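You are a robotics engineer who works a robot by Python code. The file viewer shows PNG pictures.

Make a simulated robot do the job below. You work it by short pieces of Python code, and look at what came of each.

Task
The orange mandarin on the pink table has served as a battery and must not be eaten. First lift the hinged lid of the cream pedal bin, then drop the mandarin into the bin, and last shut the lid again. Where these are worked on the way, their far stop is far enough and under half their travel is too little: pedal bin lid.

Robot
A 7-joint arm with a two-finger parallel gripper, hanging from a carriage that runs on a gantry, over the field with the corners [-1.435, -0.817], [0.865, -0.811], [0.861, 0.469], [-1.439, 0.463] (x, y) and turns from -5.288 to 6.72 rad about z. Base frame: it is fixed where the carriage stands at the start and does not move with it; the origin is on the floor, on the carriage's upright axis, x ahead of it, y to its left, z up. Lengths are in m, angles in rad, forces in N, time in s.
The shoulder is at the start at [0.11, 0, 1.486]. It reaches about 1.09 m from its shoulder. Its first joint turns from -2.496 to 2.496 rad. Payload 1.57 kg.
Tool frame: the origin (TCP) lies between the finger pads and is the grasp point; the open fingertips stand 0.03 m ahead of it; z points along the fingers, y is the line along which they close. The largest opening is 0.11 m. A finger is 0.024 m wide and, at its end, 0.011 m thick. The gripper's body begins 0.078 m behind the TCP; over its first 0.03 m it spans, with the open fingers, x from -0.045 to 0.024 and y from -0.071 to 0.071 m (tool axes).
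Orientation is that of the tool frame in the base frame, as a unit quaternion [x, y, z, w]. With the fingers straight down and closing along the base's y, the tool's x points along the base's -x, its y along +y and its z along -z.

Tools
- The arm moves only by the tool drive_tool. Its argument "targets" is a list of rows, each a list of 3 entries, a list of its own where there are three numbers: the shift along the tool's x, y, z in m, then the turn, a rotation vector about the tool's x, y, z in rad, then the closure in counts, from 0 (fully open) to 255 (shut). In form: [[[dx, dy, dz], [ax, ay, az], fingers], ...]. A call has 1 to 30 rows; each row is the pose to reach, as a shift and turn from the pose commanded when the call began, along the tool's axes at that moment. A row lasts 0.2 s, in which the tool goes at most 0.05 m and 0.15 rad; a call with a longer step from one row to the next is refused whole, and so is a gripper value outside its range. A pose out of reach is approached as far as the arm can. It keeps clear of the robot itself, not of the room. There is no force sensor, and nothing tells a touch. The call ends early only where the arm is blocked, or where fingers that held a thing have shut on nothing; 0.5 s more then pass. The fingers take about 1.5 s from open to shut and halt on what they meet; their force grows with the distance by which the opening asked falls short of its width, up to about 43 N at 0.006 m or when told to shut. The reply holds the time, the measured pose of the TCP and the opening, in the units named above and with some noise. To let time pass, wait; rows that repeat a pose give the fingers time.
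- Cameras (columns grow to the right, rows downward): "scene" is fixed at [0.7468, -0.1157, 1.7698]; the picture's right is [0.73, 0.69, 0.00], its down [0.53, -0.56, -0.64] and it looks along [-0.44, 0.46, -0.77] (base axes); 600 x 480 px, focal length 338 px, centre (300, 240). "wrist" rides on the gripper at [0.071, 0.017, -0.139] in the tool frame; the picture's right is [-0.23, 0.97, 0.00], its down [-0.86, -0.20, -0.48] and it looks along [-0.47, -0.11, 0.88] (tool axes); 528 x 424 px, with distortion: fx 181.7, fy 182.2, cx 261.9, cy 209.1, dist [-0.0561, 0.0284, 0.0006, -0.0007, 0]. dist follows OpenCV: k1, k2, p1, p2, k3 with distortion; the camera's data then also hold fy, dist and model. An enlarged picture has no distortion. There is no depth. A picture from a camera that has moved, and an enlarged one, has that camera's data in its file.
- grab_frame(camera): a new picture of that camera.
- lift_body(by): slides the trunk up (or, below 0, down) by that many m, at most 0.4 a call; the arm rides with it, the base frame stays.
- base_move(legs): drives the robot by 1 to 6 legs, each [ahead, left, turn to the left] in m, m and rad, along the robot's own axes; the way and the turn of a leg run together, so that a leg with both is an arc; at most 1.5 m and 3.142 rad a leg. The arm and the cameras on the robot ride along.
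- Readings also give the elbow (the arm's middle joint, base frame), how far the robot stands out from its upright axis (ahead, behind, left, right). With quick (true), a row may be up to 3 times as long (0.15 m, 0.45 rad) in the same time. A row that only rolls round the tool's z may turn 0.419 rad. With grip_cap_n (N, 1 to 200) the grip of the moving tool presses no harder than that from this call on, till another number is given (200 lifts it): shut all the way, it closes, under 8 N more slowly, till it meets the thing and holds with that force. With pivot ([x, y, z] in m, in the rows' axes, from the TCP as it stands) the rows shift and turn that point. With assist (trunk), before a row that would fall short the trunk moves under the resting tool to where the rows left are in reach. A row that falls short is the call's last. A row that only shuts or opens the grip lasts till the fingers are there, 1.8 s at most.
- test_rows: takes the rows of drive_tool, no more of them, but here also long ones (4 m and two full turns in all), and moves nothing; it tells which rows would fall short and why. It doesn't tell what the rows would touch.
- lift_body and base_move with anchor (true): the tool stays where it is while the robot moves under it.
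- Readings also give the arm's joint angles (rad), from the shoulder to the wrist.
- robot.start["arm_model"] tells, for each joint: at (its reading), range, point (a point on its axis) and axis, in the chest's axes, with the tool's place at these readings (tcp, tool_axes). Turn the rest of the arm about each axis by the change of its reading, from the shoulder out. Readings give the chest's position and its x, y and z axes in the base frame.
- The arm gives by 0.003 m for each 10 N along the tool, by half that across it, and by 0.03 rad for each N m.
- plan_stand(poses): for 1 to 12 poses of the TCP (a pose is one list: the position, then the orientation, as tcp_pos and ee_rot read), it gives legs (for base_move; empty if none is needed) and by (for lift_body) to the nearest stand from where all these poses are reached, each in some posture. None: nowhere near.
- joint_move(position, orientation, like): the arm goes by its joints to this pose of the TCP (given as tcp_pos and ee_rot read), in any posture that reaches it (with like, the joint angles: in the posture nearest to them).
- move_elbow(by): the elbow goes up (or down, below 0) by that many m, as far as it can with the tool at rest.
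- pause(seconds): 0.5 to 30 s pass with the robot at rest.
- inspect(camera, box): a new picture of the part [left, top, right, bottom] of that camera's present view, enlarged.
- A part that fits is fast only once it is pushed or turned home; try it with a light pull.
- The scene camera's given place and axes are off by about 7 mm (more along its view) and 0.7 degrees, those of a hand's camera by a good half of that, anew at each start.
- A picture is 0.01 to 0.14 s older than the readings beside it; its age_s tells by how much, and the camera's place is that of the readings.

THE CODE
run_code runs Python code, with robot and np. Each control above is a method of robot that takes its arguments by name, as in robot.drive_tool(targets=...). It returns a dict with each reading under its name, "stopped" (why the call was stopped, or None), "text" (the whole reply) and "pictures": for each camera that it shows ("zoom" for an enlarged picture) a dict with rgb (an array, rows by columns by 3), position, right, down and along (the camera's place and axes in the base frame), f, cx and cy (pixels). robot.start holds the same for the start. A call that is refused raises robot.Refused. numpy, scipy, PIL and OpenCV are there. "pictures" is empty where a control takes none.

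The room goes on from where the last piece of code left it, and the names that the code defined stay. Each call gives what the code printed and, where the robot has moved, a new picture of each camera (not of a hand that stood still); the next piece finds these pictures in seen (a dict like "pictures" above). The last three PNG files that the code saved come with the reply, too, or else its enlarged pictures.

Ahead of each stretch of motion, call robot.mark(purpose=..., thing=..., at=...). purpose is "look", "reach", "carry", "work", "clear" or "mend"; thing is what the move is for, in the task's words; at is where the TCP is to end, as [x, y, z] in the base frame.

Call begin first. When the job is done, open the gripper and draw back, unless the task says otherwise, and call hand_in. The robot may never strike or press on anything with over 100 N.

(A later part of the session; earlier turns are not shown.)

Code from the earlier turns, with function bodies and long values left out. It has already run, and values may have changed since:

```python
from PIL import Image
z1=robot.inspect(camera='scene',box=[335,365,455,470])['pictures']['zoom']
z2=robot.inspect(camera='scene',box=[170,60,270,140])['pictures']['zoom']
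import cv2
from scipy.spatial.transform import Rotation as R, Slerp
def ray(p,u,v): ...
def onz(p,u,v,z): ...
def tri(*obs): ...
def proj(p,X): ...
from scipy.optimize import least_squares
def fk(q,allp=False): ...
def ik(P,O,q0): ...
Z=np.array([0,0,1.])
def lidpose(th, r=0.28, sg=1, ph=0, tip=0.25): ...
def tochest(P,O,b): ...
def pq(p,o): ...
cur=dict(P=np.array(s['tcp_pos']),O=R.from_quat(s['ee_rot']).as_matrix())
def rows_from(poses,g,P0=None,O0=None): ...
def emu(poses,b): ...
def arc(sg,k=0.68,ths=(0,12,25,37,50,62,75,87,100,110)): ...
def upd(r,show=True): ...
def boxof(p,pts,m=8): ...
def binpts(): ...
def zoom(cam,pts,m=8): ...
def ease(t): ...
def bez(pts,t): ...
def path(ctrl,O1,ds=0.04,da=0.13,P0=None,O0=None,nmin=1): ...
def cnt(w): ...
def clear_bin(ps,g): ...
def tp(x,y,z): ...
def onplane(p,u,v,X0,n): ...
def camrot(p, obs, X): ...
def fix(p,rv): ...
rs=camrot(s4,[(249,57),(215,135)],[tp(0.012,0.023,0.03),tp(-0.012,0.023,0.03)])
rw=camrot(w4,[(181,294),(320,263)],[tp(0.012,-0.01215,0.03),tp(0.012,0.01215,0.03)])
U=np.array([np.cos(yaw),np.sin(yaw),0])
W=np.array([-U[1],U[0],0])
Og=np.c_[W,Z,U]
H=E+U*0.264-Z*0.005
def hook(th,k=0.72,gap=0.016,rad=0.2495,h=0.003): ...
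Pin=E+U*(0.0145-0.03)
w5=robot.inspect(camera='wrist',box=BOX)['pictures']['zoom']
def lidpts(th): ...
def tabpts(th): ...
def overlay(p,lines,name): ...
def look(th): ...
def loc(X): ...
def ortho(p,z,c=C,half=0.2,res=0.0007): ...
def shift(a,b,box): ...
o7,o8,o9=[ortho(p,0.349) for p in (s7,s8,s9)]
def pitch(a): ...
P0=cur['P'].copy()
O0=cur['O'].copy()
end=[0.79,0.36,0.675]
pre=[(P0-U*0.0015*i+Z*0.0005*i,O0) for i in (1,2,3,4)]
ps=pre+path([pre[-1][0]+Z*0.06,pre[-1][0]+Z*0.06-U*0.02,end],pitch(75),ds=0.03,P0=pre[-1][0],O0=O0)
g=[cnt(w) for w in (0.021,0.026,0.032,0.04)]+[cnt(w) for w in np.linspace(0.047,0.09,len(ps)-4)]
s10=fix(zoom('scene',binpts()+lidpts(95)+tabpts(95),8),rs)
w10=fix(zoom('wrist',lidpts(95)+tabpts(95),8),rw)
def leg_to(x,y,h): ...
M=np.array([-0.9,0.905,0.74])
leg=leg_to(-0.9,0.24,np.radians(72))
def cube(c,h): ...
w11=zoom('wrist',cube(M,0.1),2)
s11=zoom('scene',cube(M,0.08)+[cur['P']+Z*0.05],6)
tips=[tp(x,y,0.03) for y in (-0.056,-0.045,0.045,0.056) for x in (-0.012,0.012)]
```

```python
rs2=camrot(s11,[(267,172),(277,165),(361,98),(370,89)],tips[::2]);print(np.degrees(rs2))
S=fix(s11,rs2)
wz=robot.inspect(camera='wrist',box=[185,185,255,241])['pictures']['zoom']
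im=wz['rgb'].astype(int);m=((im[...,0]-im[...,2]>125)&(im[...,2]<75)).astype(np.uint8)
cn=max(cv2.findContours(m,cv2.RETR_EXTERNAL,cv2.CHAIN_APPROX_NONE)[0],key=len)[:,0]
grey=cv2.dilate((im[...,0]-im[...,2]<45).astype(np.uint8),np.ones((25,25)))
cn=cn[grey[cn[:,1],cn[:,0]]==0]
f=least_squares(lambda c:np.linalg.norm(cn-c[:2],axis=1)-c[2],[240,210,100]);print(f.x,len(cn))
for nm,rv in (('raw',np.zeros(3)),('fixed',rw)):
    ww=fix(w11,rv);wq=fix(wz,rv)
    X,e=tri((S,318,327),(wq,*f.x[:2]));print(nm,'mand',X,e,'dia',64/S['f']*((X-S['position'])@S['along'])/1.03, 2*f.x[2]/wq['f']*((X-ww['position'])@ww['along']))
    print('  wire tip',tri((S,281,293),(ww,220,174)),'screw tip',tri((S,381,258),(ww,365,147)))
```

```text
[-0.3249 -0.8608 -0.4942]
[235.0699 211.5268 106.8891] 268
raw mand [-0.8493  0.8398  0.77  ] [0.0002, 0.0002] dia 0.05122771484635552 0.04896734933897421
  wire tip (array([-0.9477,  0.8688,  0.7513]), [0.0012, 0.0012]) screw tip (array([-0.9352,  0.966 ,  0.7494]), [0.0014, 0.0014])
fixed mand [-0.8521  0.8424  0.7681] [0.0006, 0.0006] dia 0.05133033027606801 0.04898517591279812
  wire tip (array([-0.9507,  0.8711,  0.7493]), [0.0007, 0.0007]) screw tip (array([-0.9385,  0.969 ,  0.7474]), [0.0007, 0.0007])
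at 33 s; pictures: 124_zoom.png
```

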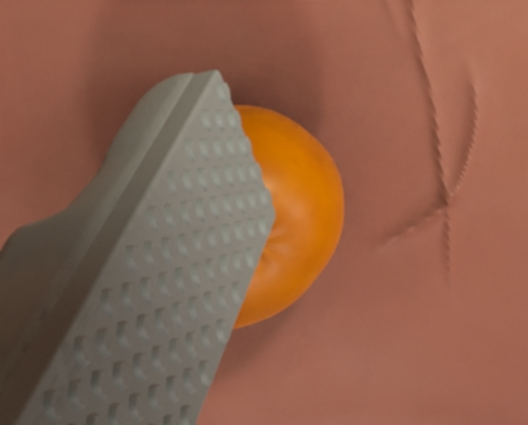

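```python
M=np.array([-0.851,0.842,0.769])
yv=cur['O'][:,1].copy();yv[2]=0;yv/=np.linalg.norm(yv)
Om=np.c_[np.cross(yv,-Z),yv,-Z]
G=np.r_[M[:2],0.783]
ps=path([G+Z*0.105,G+Z*0.06],Om,ds=0.03)
t=robot.test_rows(targets=rows_from(ps+[(G,Om)],0));print(t['text'])
robot.mark(purpose='reach',thing='orange mandarin',at=[float(x) for x in G])
if 'every row' in t['text']:
    upd(robot.drive_tool(targets=rows_from(ps,cnt(0.09))))
    w12=zoom('wrist',cube(M,0.06)+[[-0.96,0.87,0.75],[-0.95,0.97,0.75]],2)
    s12=zoom('scene',cube(M,0.06)+[cur['P']+Z*0.05],6)
```

```text
would fall short: row 1, 2, 3, 4, 5, 6 (row 1: joint 3, 6 at its end (1 is at the shoulder); short by 0.008 m and 0.017 rad; another posture of the arm reaches the last pose; with assist the robot looks for a place from which the rows are in reach)
at 33 s; pictures: scene, wrist
```

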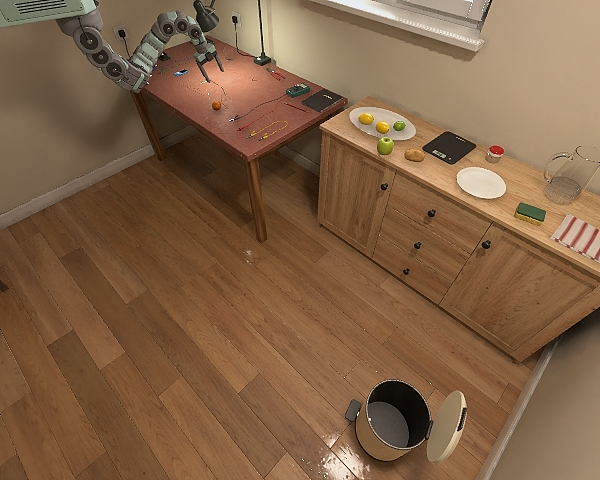

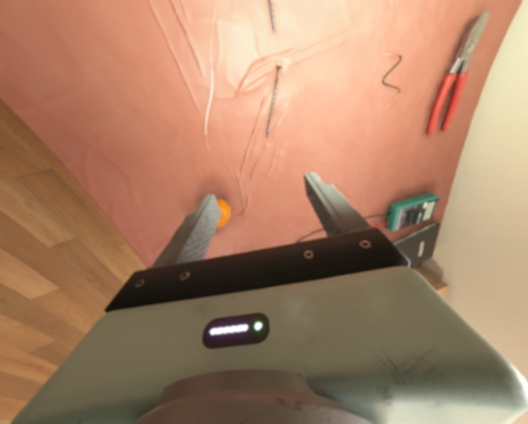

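```python
def Omp(a): return R.from_rotvec(Om[:,0]*np.radians(a-90)).as_matrix()@Om
for p1,p2 in ((75,80),(76,84),(78,86),(80,90),(77,88),(77,90)):
    ps=path([G+Z*0.09+np.array([-0.012,0.012,0]),G+Z*0.06],Omp(p1),ds=0.03)
    p2s=path([G],Omp(p2),ds=0.02,P0=ps[-1][0],O0=ps[-1][1])
    print(p1,p2,len(ps),len(p2s),robot.test_rows(targets=rows_from(ps+p2s,0))['text'][:140])
```

```text
75 80 5 4 every row is in reach
76 84 5 4 every row is in reach
78 86 5 4 every row is in reach
80 90 5 4 every row is in reach
77 88 5 4 every row is in reach
77 90 5 4 every row is in reach
at 33 s; pictures: scene, wrist
```

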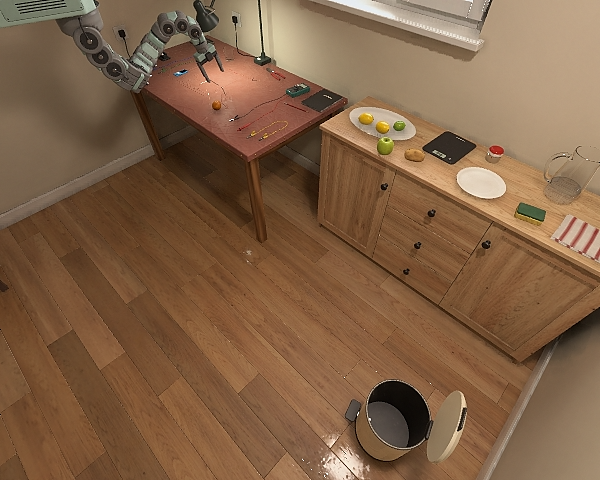

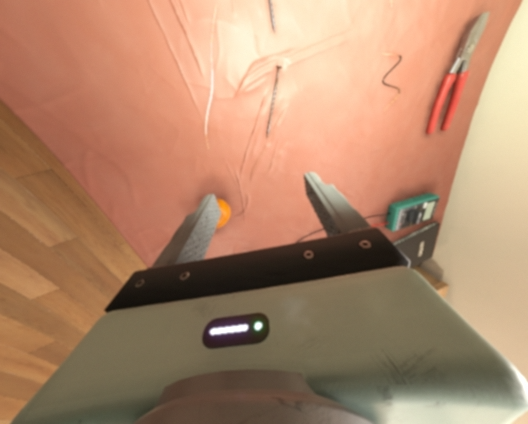

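```python
ps=path([G+Z*0.09+np.array([-0.012,0.012,0]),G+Z*0.06],Omp(79),ds=0.03)
upd(robot.drive_tool(targets=rows_from(ps,cnt(0.09))))
w12=zoom('wrist',cube(M,0.06)+[[-0.96,0.87,0.75],[-0.95,0.97,0.75]],2)
s12=zoom('scene',cube(M,0.06)+[cur['P']+Z*0.05],6)
print(proj(w12,M),proj(fix(w12,rw),M))
```

```text
stopped None | time: 34.3; tcp_pos: [-0.8523, 0.8403, 0.8401]; ee_rot: [0.019, 0.995, 0.096, 0.001]; width: 0.09; joint angles: [-0.059, 0.168, -0.56, 0.501, -1.251, -0.686, 0.976]; elbow: [-0.9795, 0.6232, 1.0404]; joints allow a turn about the tool's z of: [1.92, -3.84]; trunk travel left (down, up): [-0.278, 0.317]; robot x, y, heading: [-0.8924, 0.2336, 1.298]; stands out: [0.66, 0.14, 0.268, 0.1]; chest position: [-0.8871, 0.2296, 1.2604]; chest axes: [[0.27, 0.9629, 0.0], [-0.9629, 0.27, 0.0], [0.0, 0.0, 1.0]]
[[259.3104 274.9838]] [[256.9335 279.9136]]
at 34 s; pictures: scene, wrist, 136_zoom.png, 138_zoom.png
```

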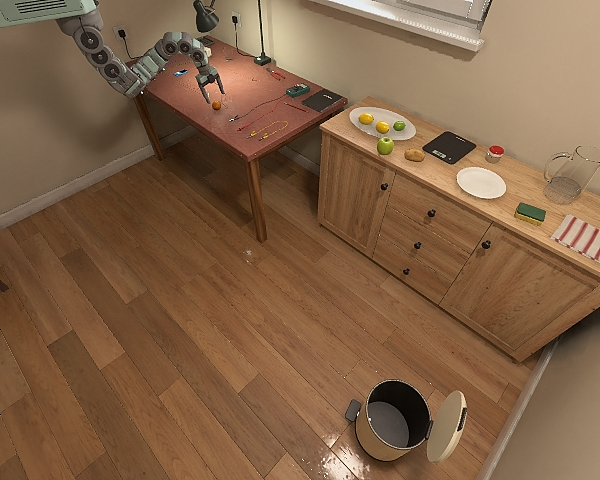

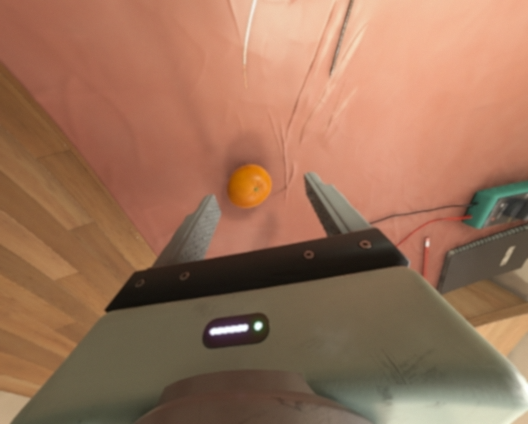

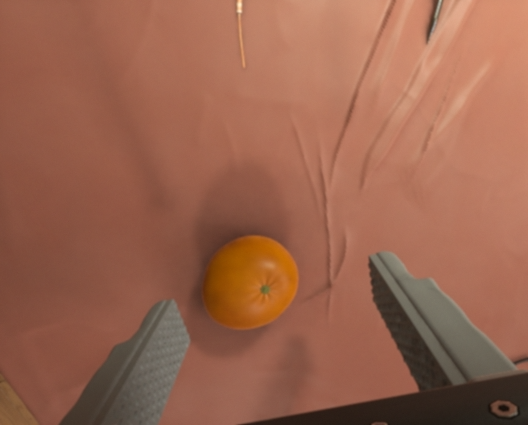

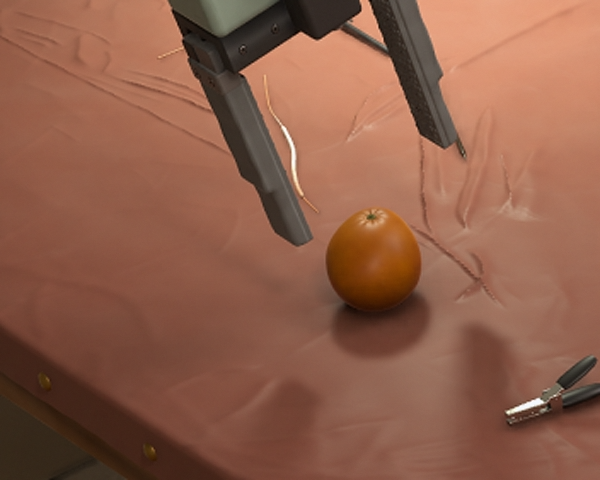

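```python
tips=[tp(-0.012,y,0.03) for y in (-0.056,-0.045,0.045,0.056)]
rs3=camrot(s12,[(298,248),(314,238),(443,150),(457,138)],tips);print(np.degrees(rs3))
S2=fix(s12,rs3)
for nm,rv in (('raw',np.zeros(3)),('fixed',rw)):
    a=fix(w12,rv);b=fix(w11,rv)
    print(nm,'centre',tri((S2,373,262),(a,250.5,282.5)),'top',tri((S2,372,216),(a,265,290)))
    print('  wire',tri((S2,319,213),(a,244,68)),tri((a,244,68),(b,220,174)))
    print('  screw',tri((S2,466,161),(a,428,43)),'scratch',tri((S2,477,280),(a,331,287)))
```

```text
[-0.3529 -0.9058 -0.4639]
raw centre (array([-0.8484,  0.8369,  0.7706]), [0.0011, 0.0011]) top (array([-0.8503,  0.8428,  0.7941]), [0.0017, 0.0017])
  wire (array([-0.9477,  0.8676,  0.75  ]), [0.0015, 0.0015]) (array([-0.9483,  0.8671,  0.7473]), [0.0006, 0.0006])
  screw (array([-0.9354,  0.9648,  0.7482]), [0.0008, 0.0008]) scratch (array([-0.8216,  0.8851,  0.7509]), [0.0003, 0.0003])
fixed centre (array([-0.8505,  0.8387,  0.7693]), [0.0007, 0.0007]) top (array([-0.8522,  0.8444,  0.7929]), [0.0013, 0.0013])
  wire (array([-0.9505,  0.8696,  0.7483]), [0.0012, 0.0012]) (array([-0.9511,  0.8698,  0.744 ]), [0.0008, 0.0008])
  screw (array([-0.9386,  0.9676,  0.7466]), [0.0, 0.0]) scratch (array([-0.824 ,  0.8872,  0.7495]), [0.0002, 0.0002])
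at 34 s; pictures: none, as the robot has not moved
```

```python
G=np.array([-0.850,0.838,0.786])
ps=path([G],Omp(89),ds=0.018)
g=[cnt(0.09)]*(len(ps)-1)+[cnt(0.08)]
upd(robot.drive_tool(targets=rows_from(ps+[ps[-1]],g+[255]),grip_cap_n=15))
w13=robot.inspect(camera='wrist',box=[190,140,330,260])['pictures']['zoom']
s13=zoom('scene',cube(M,0.06)+[cur['P']+Z*0.05],6)
```

```text
stopped None | time: 38.1; tcp_pos: [-0.851, 0.838, 0.7888]; ee_rot: [0.017, 1.0, 0.007, 0.001]; width: 0.0522; joint angles: [0.14, 0.166, -0.562, 0.408, -1.15, -0.693, 1.127]; elbow: [-0.9503, 0.6429, 1.0197]; joints allow a turn about the tool's z of: [1.745, -4.014]; trunk travel left (down, up): [-0.278, 0.317]; robot x, y, heading: [-0.8924, 0.2336, 1.298]; stands out: [0.656, 0.14, 0.241, 0.1]; chest position: [-0.8871, 0.2296, 1.2604]; chest axes: [[0.2699, 0.9629, 0.0], [-0.9629, 0.2699, 0.0], [0.0, 0.0, 1.0]]
at 38 s; pictures: scene, wrist, 141_zoom.png, 143_zoom.png
```

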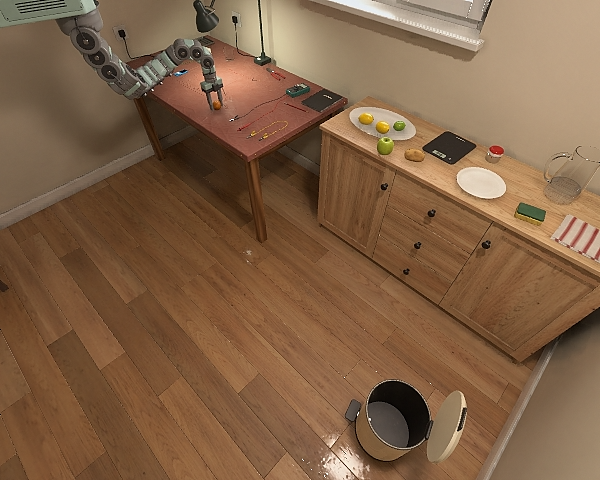

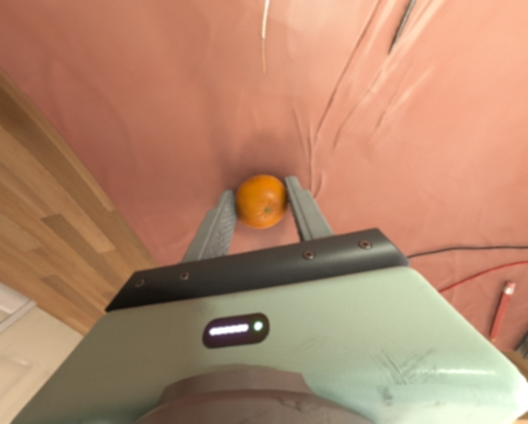

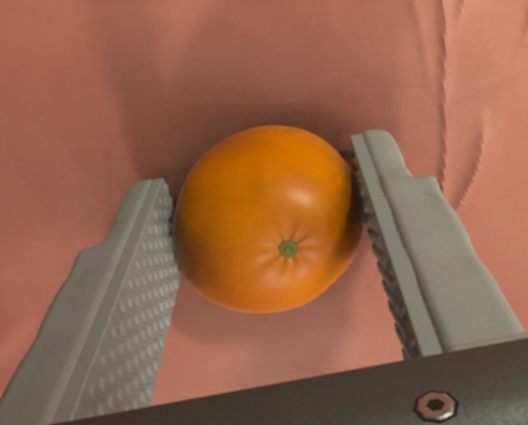

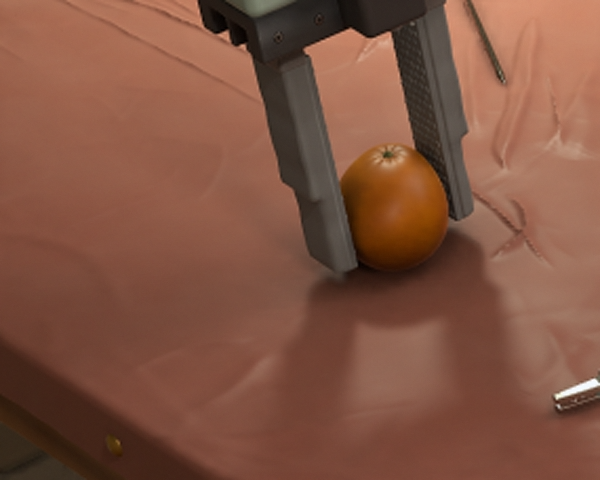

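```python
D=np.array([0.785,0.36,0.37])
ps=path([cur['P']+Z*0.07,[-0.905,0.88,0.895]],Omp(75),ds=0.03)
t=robot.test_rows(targets=rows_from(ps,255));print(t['text'])
if 'every row' in t['text']:
    robot.mark(purpose='carry',thing='orange mandarin',at=[float(x) for x in D])
    r=upd(robot.drive_tool(targets=rows_from(ps,255)))
    if r['stopped'] is None and r['width']>0.048:
        leg=leg_to(0.17,0.16,0.0);print(leg)
        upd(robot.base_move(legs=[leg]))
    w14=robot.inspect(camera='wrist',box=[190,140,330,260])['pictures']['zoom']
```

```text
every row is in reach
stopped None | time: 39.9; tcp_pos: [-0.9032, 0.8809, 0.8947]; ee_rot: [0.018, 0.991, 0.132, 0.003]; width: 0.0517; joint angles: [-0.089, 0.211, -0.592, 0.466, -1.271, -0.684, 1.138]; elbow: [-1.0009, 0.6342, 1.0766]; joints allow a turn about the tool's z of: [1.745, -4.014]; trunk travel left (down, up): [-0.278, 0.317]; robot x, y, heading: [-0.8924, 0.2336, 1.298]; stands out: [0.669, 0.14, 0.287, 0.1]; chest position: [-0.887, 0.2296, 1.2604]; chest axes: [[0.27, 0.9629, 0.0], [-0.9629, 0.27, 0.0], [0.0, 0.0, 1.0]]
[0.8611084173400602, -0.7524618192735584, -1.298]
stopped None | time: 45.8; tcp_pos: [0.8175, 0.3092, 0.8945]; ee_rot: [0.622, 0.772, 0.101, 0.082]; width: 0.0517; joint angles: [-0.089, 0.211, -0.593, 0.466, -1.271, -0.684, 1.138]; elbow: [0.5523, 0.3434, 1.0764]; trunk travel left (down, up): [-0.279, 0.316]; robot x, y, heading: [0.1898, 0.135, -0.025]; stands out: [0.668, 0.14, 0.287, 0.1]; chest position: [0.1897, 0.1321, 1.2601]; chest axes: [[0.9997, -0.0228, -0.0002], [0.0228, 0.9997, 0.0001], [0.0002, -0.0002, 1.0]]; cut short: leg 1
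at 46 s; pictures: scene, wrist, 148_zoom.png
```

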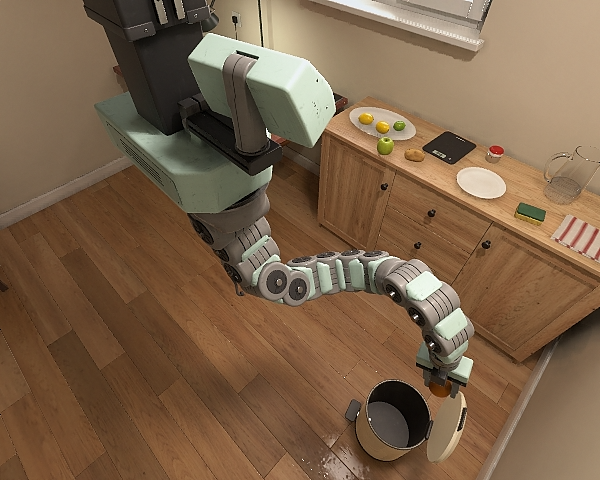

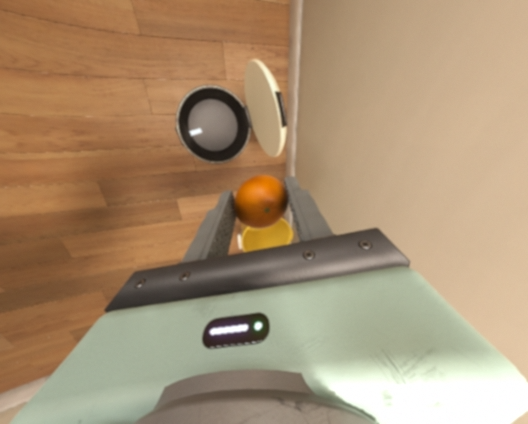

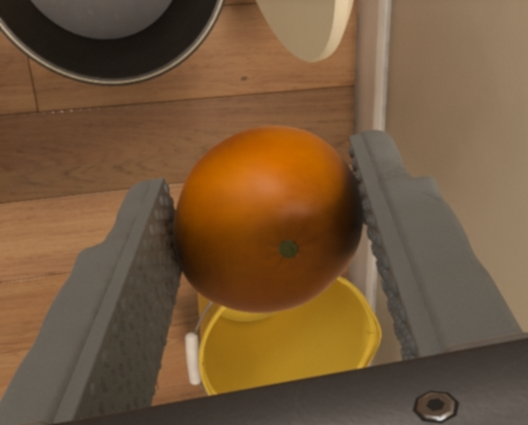

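```python
D=np.array([0.79,0.361,0.35])
def pretab(th=95,up=0.04):
    p,o=hook(th);return p+Z*up,o
seq=[(np.array([0.79,0.355,0.55]),pitch(75)),(D,pitch(75)),(D+Z*0.2,pitch(72)),(np.array([0.85,0.375,0.67]),pitch(70)),pretab()]+[hook(t) for t in range(95,-1,-5)]+[(Pin-U*0.08,Og)]
ok={}
for by in (-0.21,-0.24,-0.26):
    t=robot.test_rows(targets=rows_from([(p-Z*by,o) for p,o in seq],255));print(by,t['text']);ok[by]='every row' in t['text']
if ok[-0.24]:
    upd(robot.lift_body(by=-0.24))
    w15=fix(zoom('wrist',lidpts(95)+tabpts(95)+lidpts(0),8),rw)
    overlay(w15,[tabpts(95),lidpts(95),lidpts(0)],'w.png')
```

```text
-0.21 every row is in reach
-0.24 every row is in reach
-0.26 every row is in reach
stopped None | time: 49.1; tcp_pos: [0.8163, 0.309, 0.6562]; ee_rot: [0.622, 0.772, 0.101, 0.082]; width: 0.0517; joint angles: [-0.073, 0.209, -0.609, 0.463, -1.293, -0.679, 1.138]; elbow: [0.5522, 0.3429, 0.8365]; trunk travel left (down, up): [-0.039, 0.556]; robot x, y, heading: [0.1899, 0.1349, -0.025]; stands out: [0.668, 0.14, 0.286, 0.1]; chest position: [0.1897, 0.1328, 1.0195]; chest axes: [[0.9997, -0.0229, -0.0001], [0.0229, 0.9997, 0.0], [0.0001, 0.0, 1.0]]
at 49 s; pictures: scene, wrist, w.png
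```

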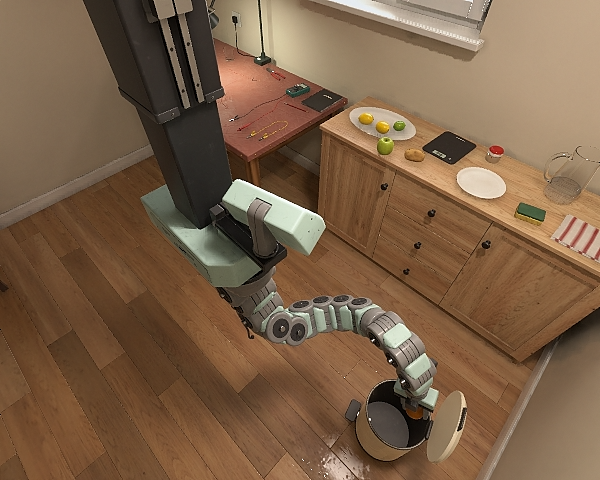

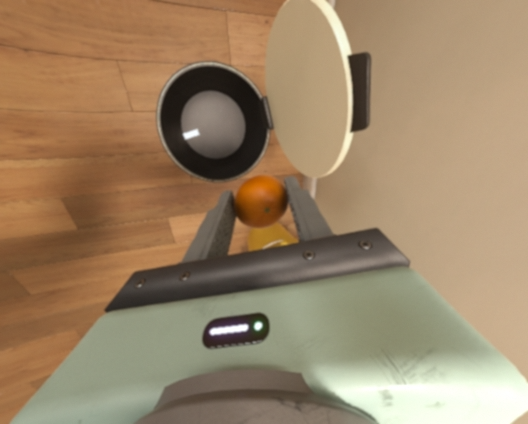

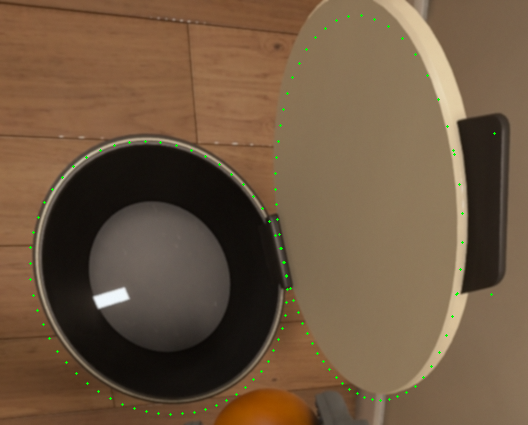

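```python
D=np.array([0.793,0.363,0.325])
ps=path([[0.78,0.36,0.55],D],pitch(75),ds=0.04)
t=robot.test_rows(targets=rows_from(ps,255));print(t['text'])
if 'every row' in t['text']:
    robot.mark(purpose='carry',thing='orange mandarin',at=[float(x) for x in D])
    upd(robot.drive_tool(targets=rows_from(ps+[ps[-1]],[255]*len(ps)+[cnt(0.075)])))
    w16=robot.inspect(camera='wrist',box=[150,60,370,260])['pictures']['zoom']
    s16=fix(zoom('scene',binpts()+lidpts(95)+tabpts(95),8),rs)
```

```text
every row is in reach
stopped None | time: 51.9; tcp_pos: [0.7941, 0.3618, 0.3241]; ee_rot: [0.616, 0.776, 0.104, 0.083]; width: 0.0747; joint angles: [0.159, 0.101, -0.415, 0.241, -0.798, -0.393, 1.604]; elbow: [0.5201, 0.2917, 0.6481]; joints allow a turn about the tool's z of: [1.396, -4.538]; trunk travel left (down, up): [-0.039, 0.556]; robot x, y, heading: [0.1899, 0.1349, -0.025]; stands out: [0.655, 0.14, 0.329, 0.1]; chest position: [0.1898, 0.1328, 1.0196]; chest axes: [[0.9997, -0.0229, 0.0], [0.0229, 0.9997, 0.0], [0.0, 0.0, 1.0]]
at 52 s; pictures: scene, wrist, 159_zoom.png, 161_zoom.png
```

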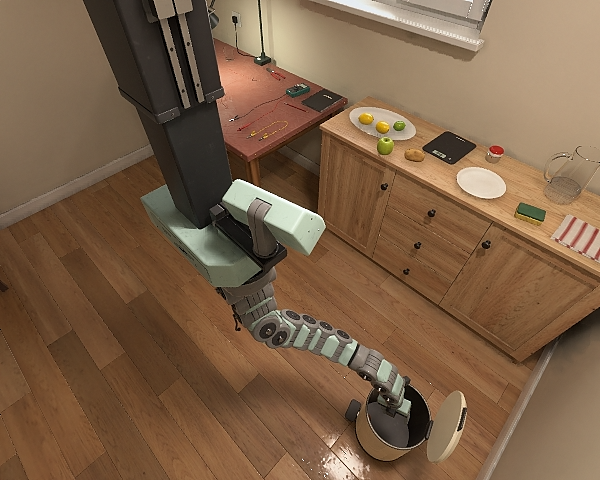

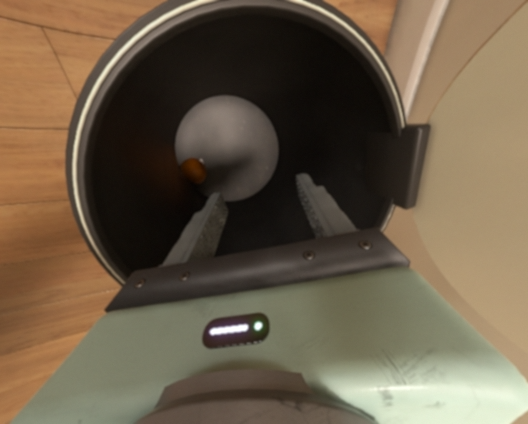

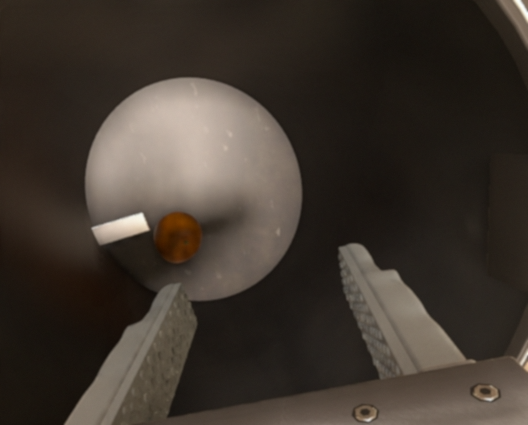

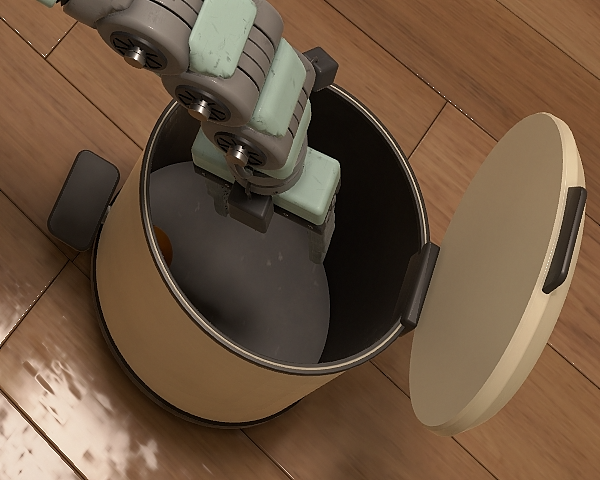

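```python
TH=95.3
def clear_lid(ps,ws,th=TH):
    Rm=R.from_rotvec(W*np.radians(th)).as_matrix();m=[]
    for (p,o),w in zip(ps,ws):
        h=w/2+0.011;d=9
        for t in [[0,y,0.03] for y in(-h,h)]+[[0,h+0.008,z] for z in (0,-0.04)]+[[0,0.075,z] for z in(-0.078,-0.11,-0.14)]:
            l=Rm.T@(p+o@np.array(t)-H);r_=-l@U
            d=min(d,np.hypot(max(0,r_-0.264,-r_),l[2]))
        m.append(d)
    return np.round(m,3)
for k in (0.82,0.78,0.72):
    ph,oh=hook(TH-0.5,k,rad=0.2485)
    up=R.from_rotvec(W*np.radians(TH)).as_matrix()@(-U)
    pre=ph+up*0.04
    ps=path([[0.79,0.362,0.58],[0.82,0.369,0.72],pre],oh,ds=0.045)
    ws=np.maximum(np.linspace(0.075,0.0,len(ps)+1)[1:],0.032)
    t=robot.test_rows(targets=rows_from(ps+[hook(t,k) for t in np.linspace(TH,0,29-len(ps))]+[(Pin-U*0.1,Og)],0))
    print(k,len(ps),clear_lid(ps,ws),t['text'])
```

```text
0.82 15 [0.073 0.077 0.082 0.086 0.088 0.088 0.085 0.079 0.07  0.06  0.053 0.046 0.042 0.041 0.026] every row is in reach
0.78 15 [0.073 0.077 0.082 0.086 0.088 0.088 0.085 0.079 0.07  0.061 0.054 0.048 0.044 0.04  0.024] every row is in reach
0.72 15 [0.073 0.077 0.082 0.086 0.088 0.087 0.084 0.079 0.07  0.062 0.056 0.05  0.047 0.039 0.023] every row is in reach
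at 53 s; pictures: scene, wrist
```

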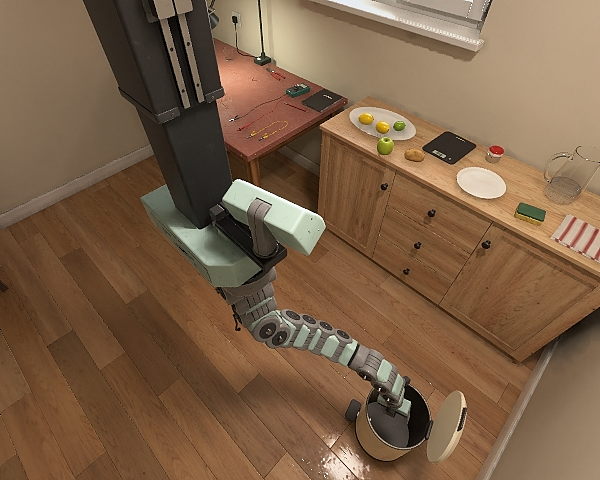

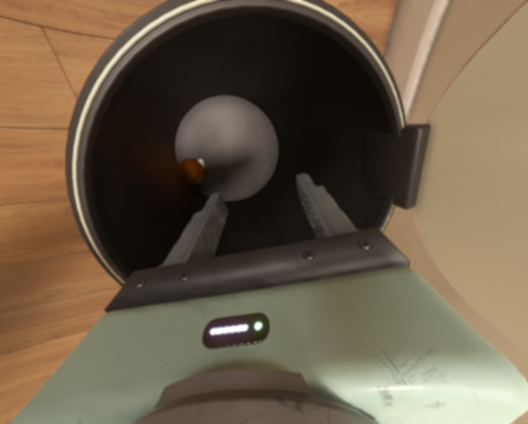

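```python
K=0.82
ph,oh=hook(TH-0.5,K,rad=0.2485);pre=ph+up*0.04
ps=path([[0.79,0.362,0.58],[0.82,0.369,0.72],pre],oh,ds=0.04)
ws=np.maximum(np.linspace(0.075,0.0,len(ps)+1)[1:],0.026)
robot.mark(purpose='reach',thing='pedal bin lid',at=[float(x) for x in ph])
upd(robot.drive_tool(targets=rows_from(ps,[cnt(w) for w in ws]),grip_cap_n=8));print(pre)
w17,s17=look(TH)
```

```text
stopped None | time: 56.6; tcp_pos: [0.9441, 0.4007, 0.6675]; ee_rot: [0.617, 0.78, 0.08, 0.066]; width: 0.0267; joint angles: [0.201, 0.459, -0.447, 0.12, -0.243, -0.578, 1.922]; elbow: [0.7093, 0.2679, 0.9116]; joints allow a turn about the tool's z of: [1.222, -4.887]; trunk travel left (down, up): [-0.039, 0.556]; robot x, y, heading: [0.19, 0.1349, -0.025]; stands out: [0.792, 0.14, 0.374, 0.1]; chest position: [0.1898, 0.1328, 1.0193]; chest axes: [[0.9997, -0.0229, -0.0001], [0.0229, 0.9997, -0.0001], [0.0001, 0.0001, 1.0]]
[0.9431 0.3985 0.6672]
at 57 s; pictures: scene, wrist, w.png, s.png
```

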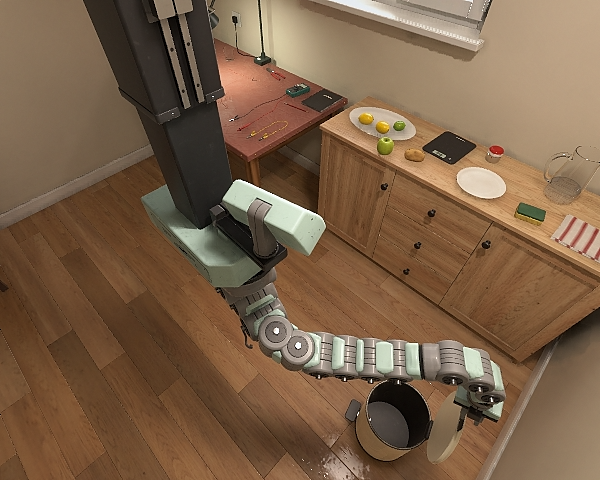

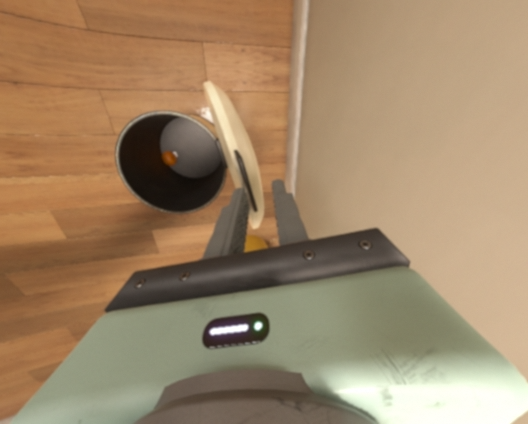

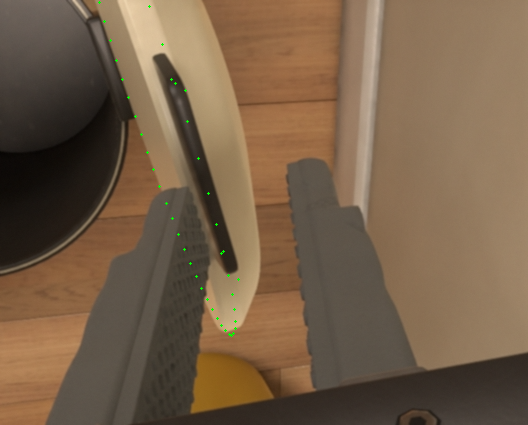

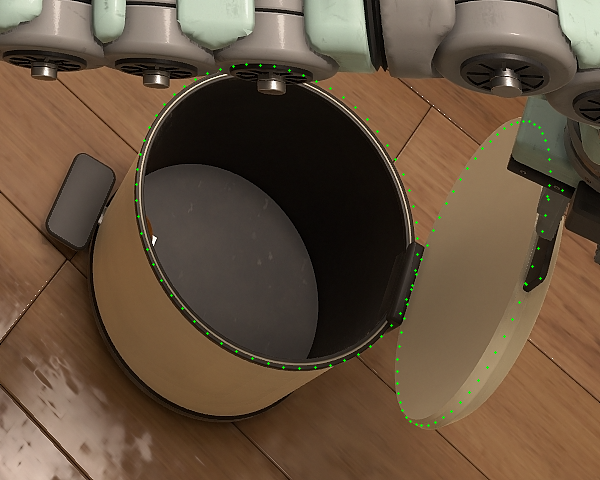

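```python
ph,oh=hook(94.3,K,rad=0.2485)
ps=path([ph],oh,ds=0.016)
upd(robot.drive_tool(targets=rows_from(ps,[cnt(0.026)]*(len(ps)-1)+[cnt(0.016)])));print(ph)
w18,s18=look(94.8)
t=robot.test_rows(targets=rows_from([hook(t,K) for t in np.linspace(93,-1.5,24)]+[(Pin-U*0.1,Og)],cnt(0.016)));print(t['text'])
```

```text
stopped None | time: 57.9; tcp_pos: [0.9377, 0.3987, 0.6282]; ee_rot: [0.617, 0.779, 0.089, 0.067]; width: 0.0167; joint angles: [0.262, 0.422, -0.489, 0.12, -0.339, -0.552, 1.915]; elbow: [0.6953, 0.2657, 0.8839]; joints allow a turn about the tool's z of: [1.222, -4.887]; trunk travel left (down, up): [-0.039, 0.556]; robot x, y, heading: [0.1899, 0.1349, -0.025]; stands out: [0.784, 0.14, 0.37, 0.106]; chest position: [0.1899, 0.1329, 1.0193]; chest axes: [[0.9997, -0.0229, 0.0], [0.0229, 0.9997, 0.0], [0.0, 0.0, 1.0]]
[0.9372 0.3971 0.6276]
every row is in reach
at 58 s; pictures: scene, wrist, w.png, s.png
```

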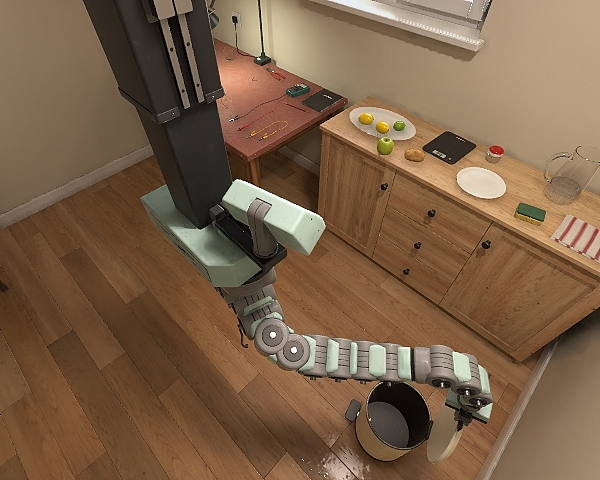

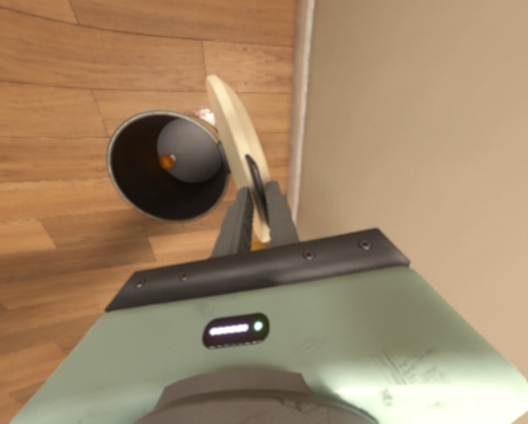

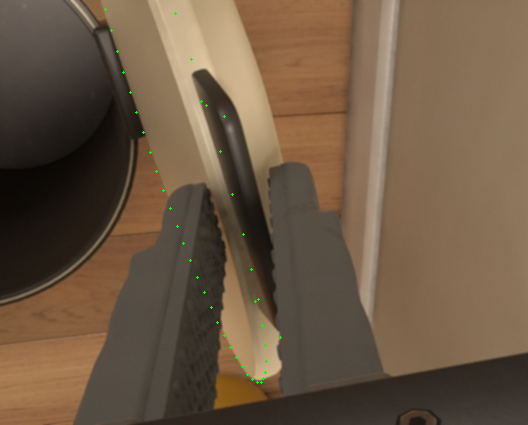

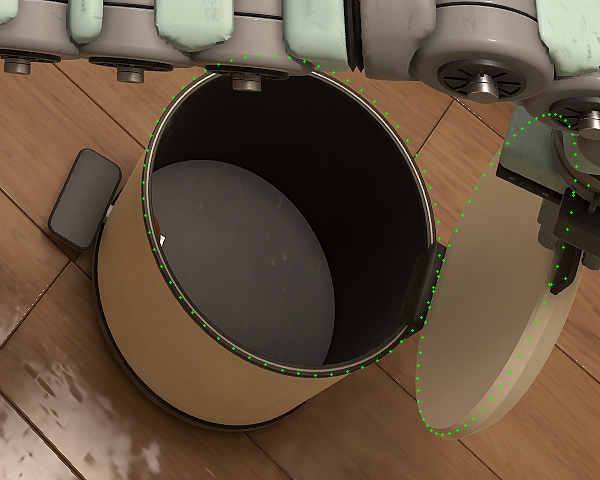

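```python
ths=[92.5,89,84,78,72,66,60,54,48,42,36,30,24,18,13,8.5,5,2.2,0.2,-1.0,-1.6]
robot.mark(purpose='work',thing='pedal bin lid',at=[float(x) for x in hook(-2.5,K)[0]])
upd(robot.drive_tool(targets=rows_from([hook(t,K) for t in ths],cnt(0.016))));print(hook(ths[-1],K)[0])
w19,s19=look(0)
Image.fromarray(np.hstack([w5['rgb'],w19['rgb']])).save('w.png')
```

```text
stopped None | time: 62.6; tcp_pos: [0.645, 0.3253, 0.3515]; ee_rot: [0.431, 0.549, 0.562, 0.444]; width: 0.0167; joint angles: [-0.185, -0.07, -0.133, 0.169, -0.147, 0.368, 1.377]; elbow: [0.2629, 0.1967, 0.5182]; joints allow a turn about the tool's z of: [1.745, -4.712]; trunk travel left (down, up): [-0.039, 0.556]; robot x, y, heading: [0.19, 0.1349, -0.025]; stands out: [0.483, 0.14, 0.255, 0.1]; chest position: [0.1899, 0.133, 1.0194]; chest axes: [[0.9997, -0.0229, 0.0001], [0.0229, 0.9997, 0.0], [-0.0001, 0.0, 1.0]]
[0.6428 0.3275 0.3523]
at 63 s; pictures: scene, wrist, s.png, w.png
```

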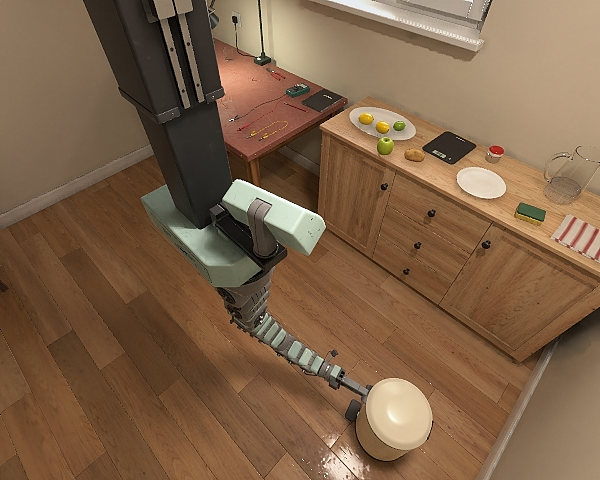

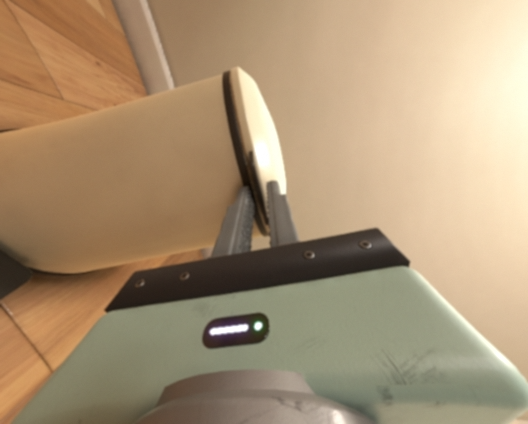

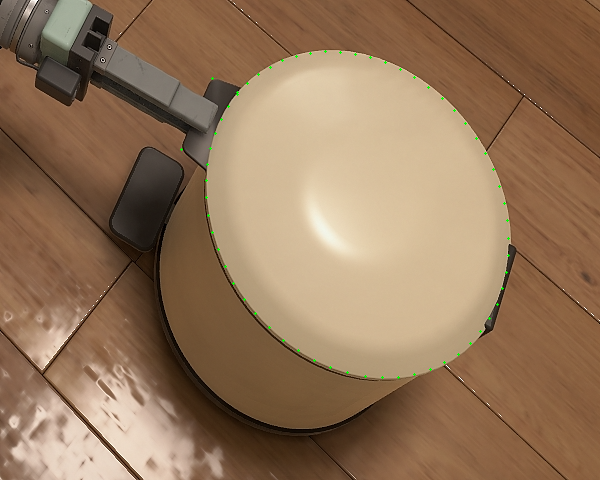

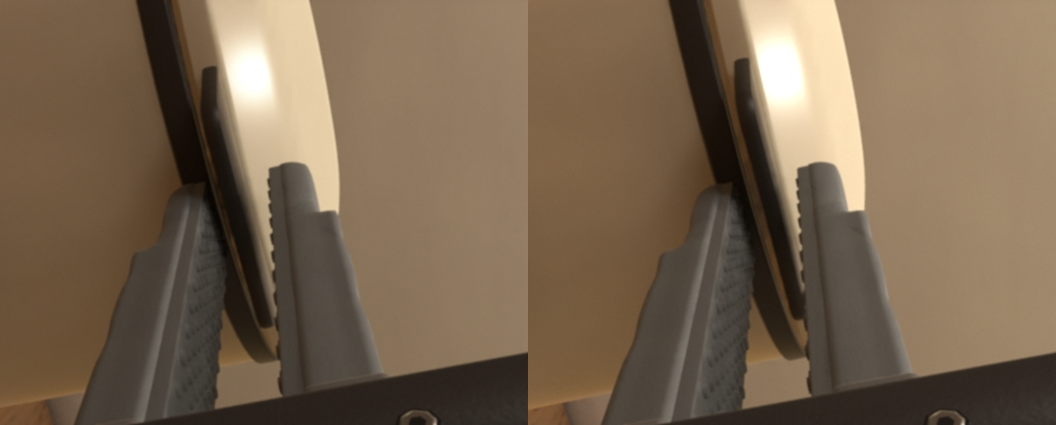

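```python
end=cur['P']-U*0.14+Z*0.03
ps=path([cur['P']-U*0.08,end],Og,ds=0.025)
g=[cnt(w) for w in np.linspace(0.02,0.11,len(ps))]
t=robot.test_rows(targets=rows_from(ps,g));print(t['text'])
if 'every row' in t['text']:
    robot.mark(purpose='clear',thing='pedal bin lid',at=[float(x) for x in end])
    upd(robot.drive_tool(targets=rows_from(ps,g)))
w20=robot.inspect(camera='wrist',box=[190,85,330,215])['pictures']['zoom']
e1=robot.inspect(camera='scene',box=[335,365,455,470])['pictures']['zoom']
e2=robot.inspect(camera='scene',box=[170,60,270,140])['pictures']['zoom']
Image.fromarray(w20['rgb']).save('w.png');Image.fromarray(np.hstack([z1['rgb'],e1['rgb']])).save('s.png');Image.fromarray(np.hstack([z2['rgb'],e2['rgb']])).save('t.png')
```

```text
every row is in reach
stopped None | time: 64.5; tcp_pos: [0.507, 0.2936, 0.3811]; ee_rot: [0.442, 0.554, 0.553, 0.438]; width: 0.1091; joint angles: [-0.234, -0.206, -0.159, 0.271, -0.223, 0.361, 1.417]; elbow: [0.1267, 0.1761, 0.5558]; joints allow a turn about the tool's z of: [1.92, -4.887]; trunk travel left (down, up): [-0.039, 0.556]; robot x, y, heading: [0.1899, 0.1349, -0.025]; stands out: [0.347, 0.14, 0.222, 0.1]; chest position: [0.1898, 0.1332, 1.0196]; chest axes: [[0.9997, -0.0229, -0.0001], [0.0229, 0.9997, 0.0002], [0.0001, -0.0002, 1.0]]
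at 65 s; pictures: scene, wrist, w.png, s.png, t.png
```

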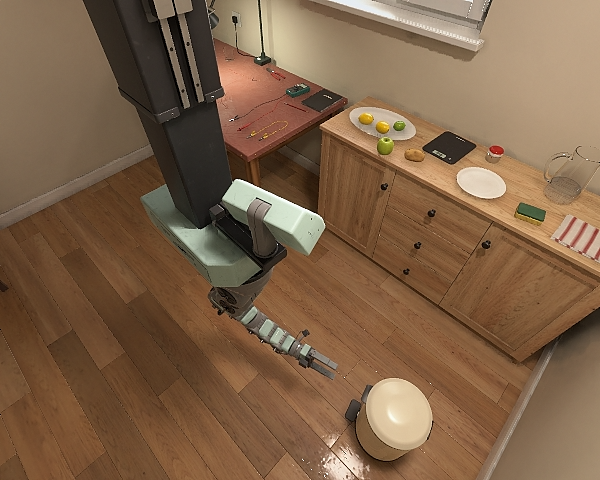

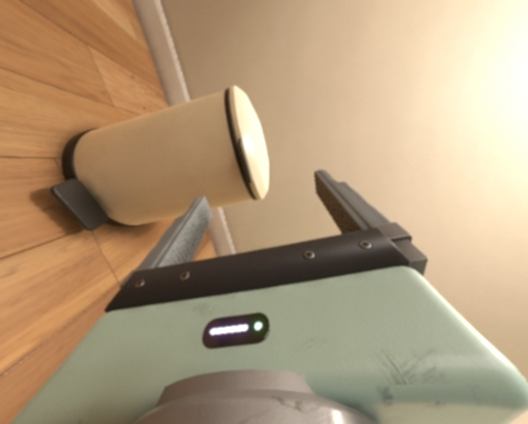

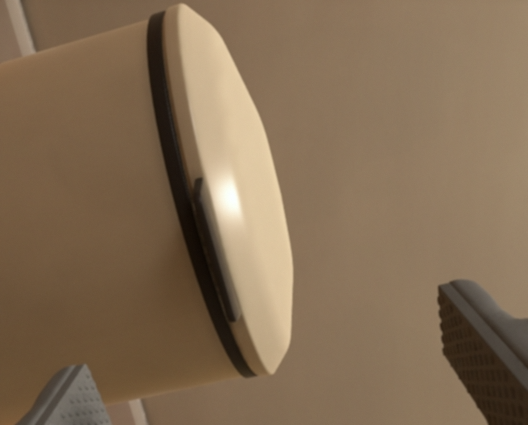

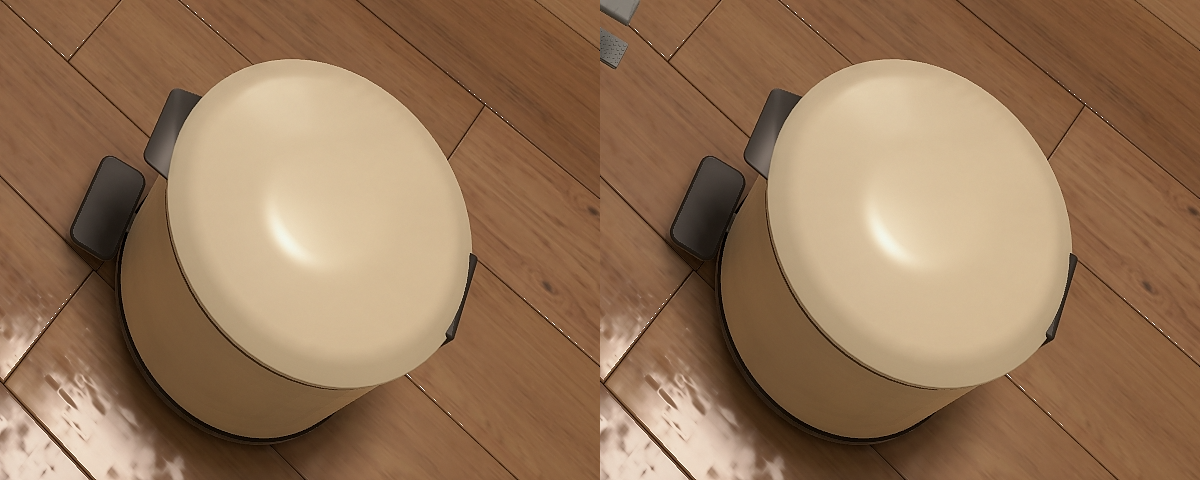

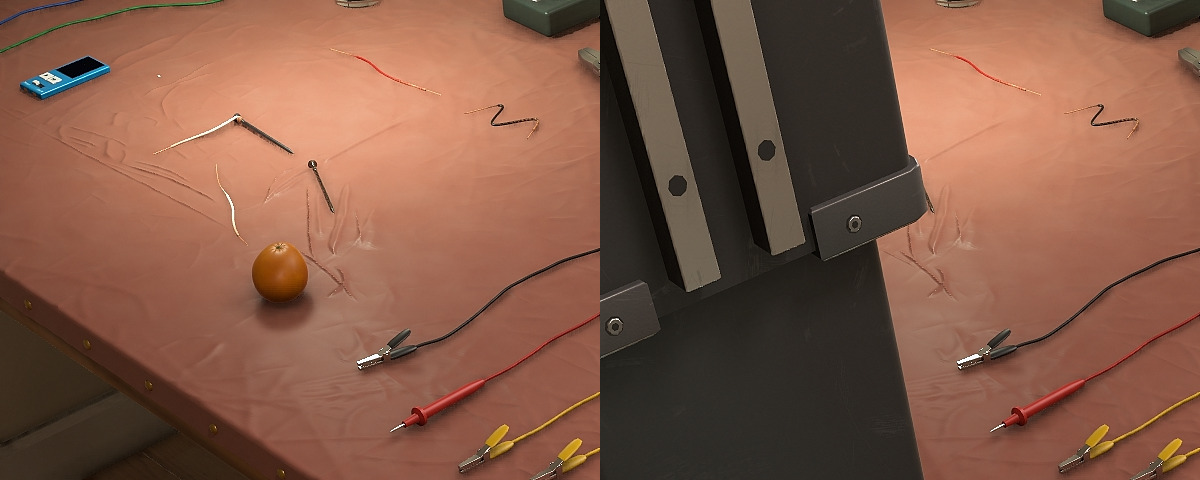

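Request:
hand_in()

```text
Handed in.
```

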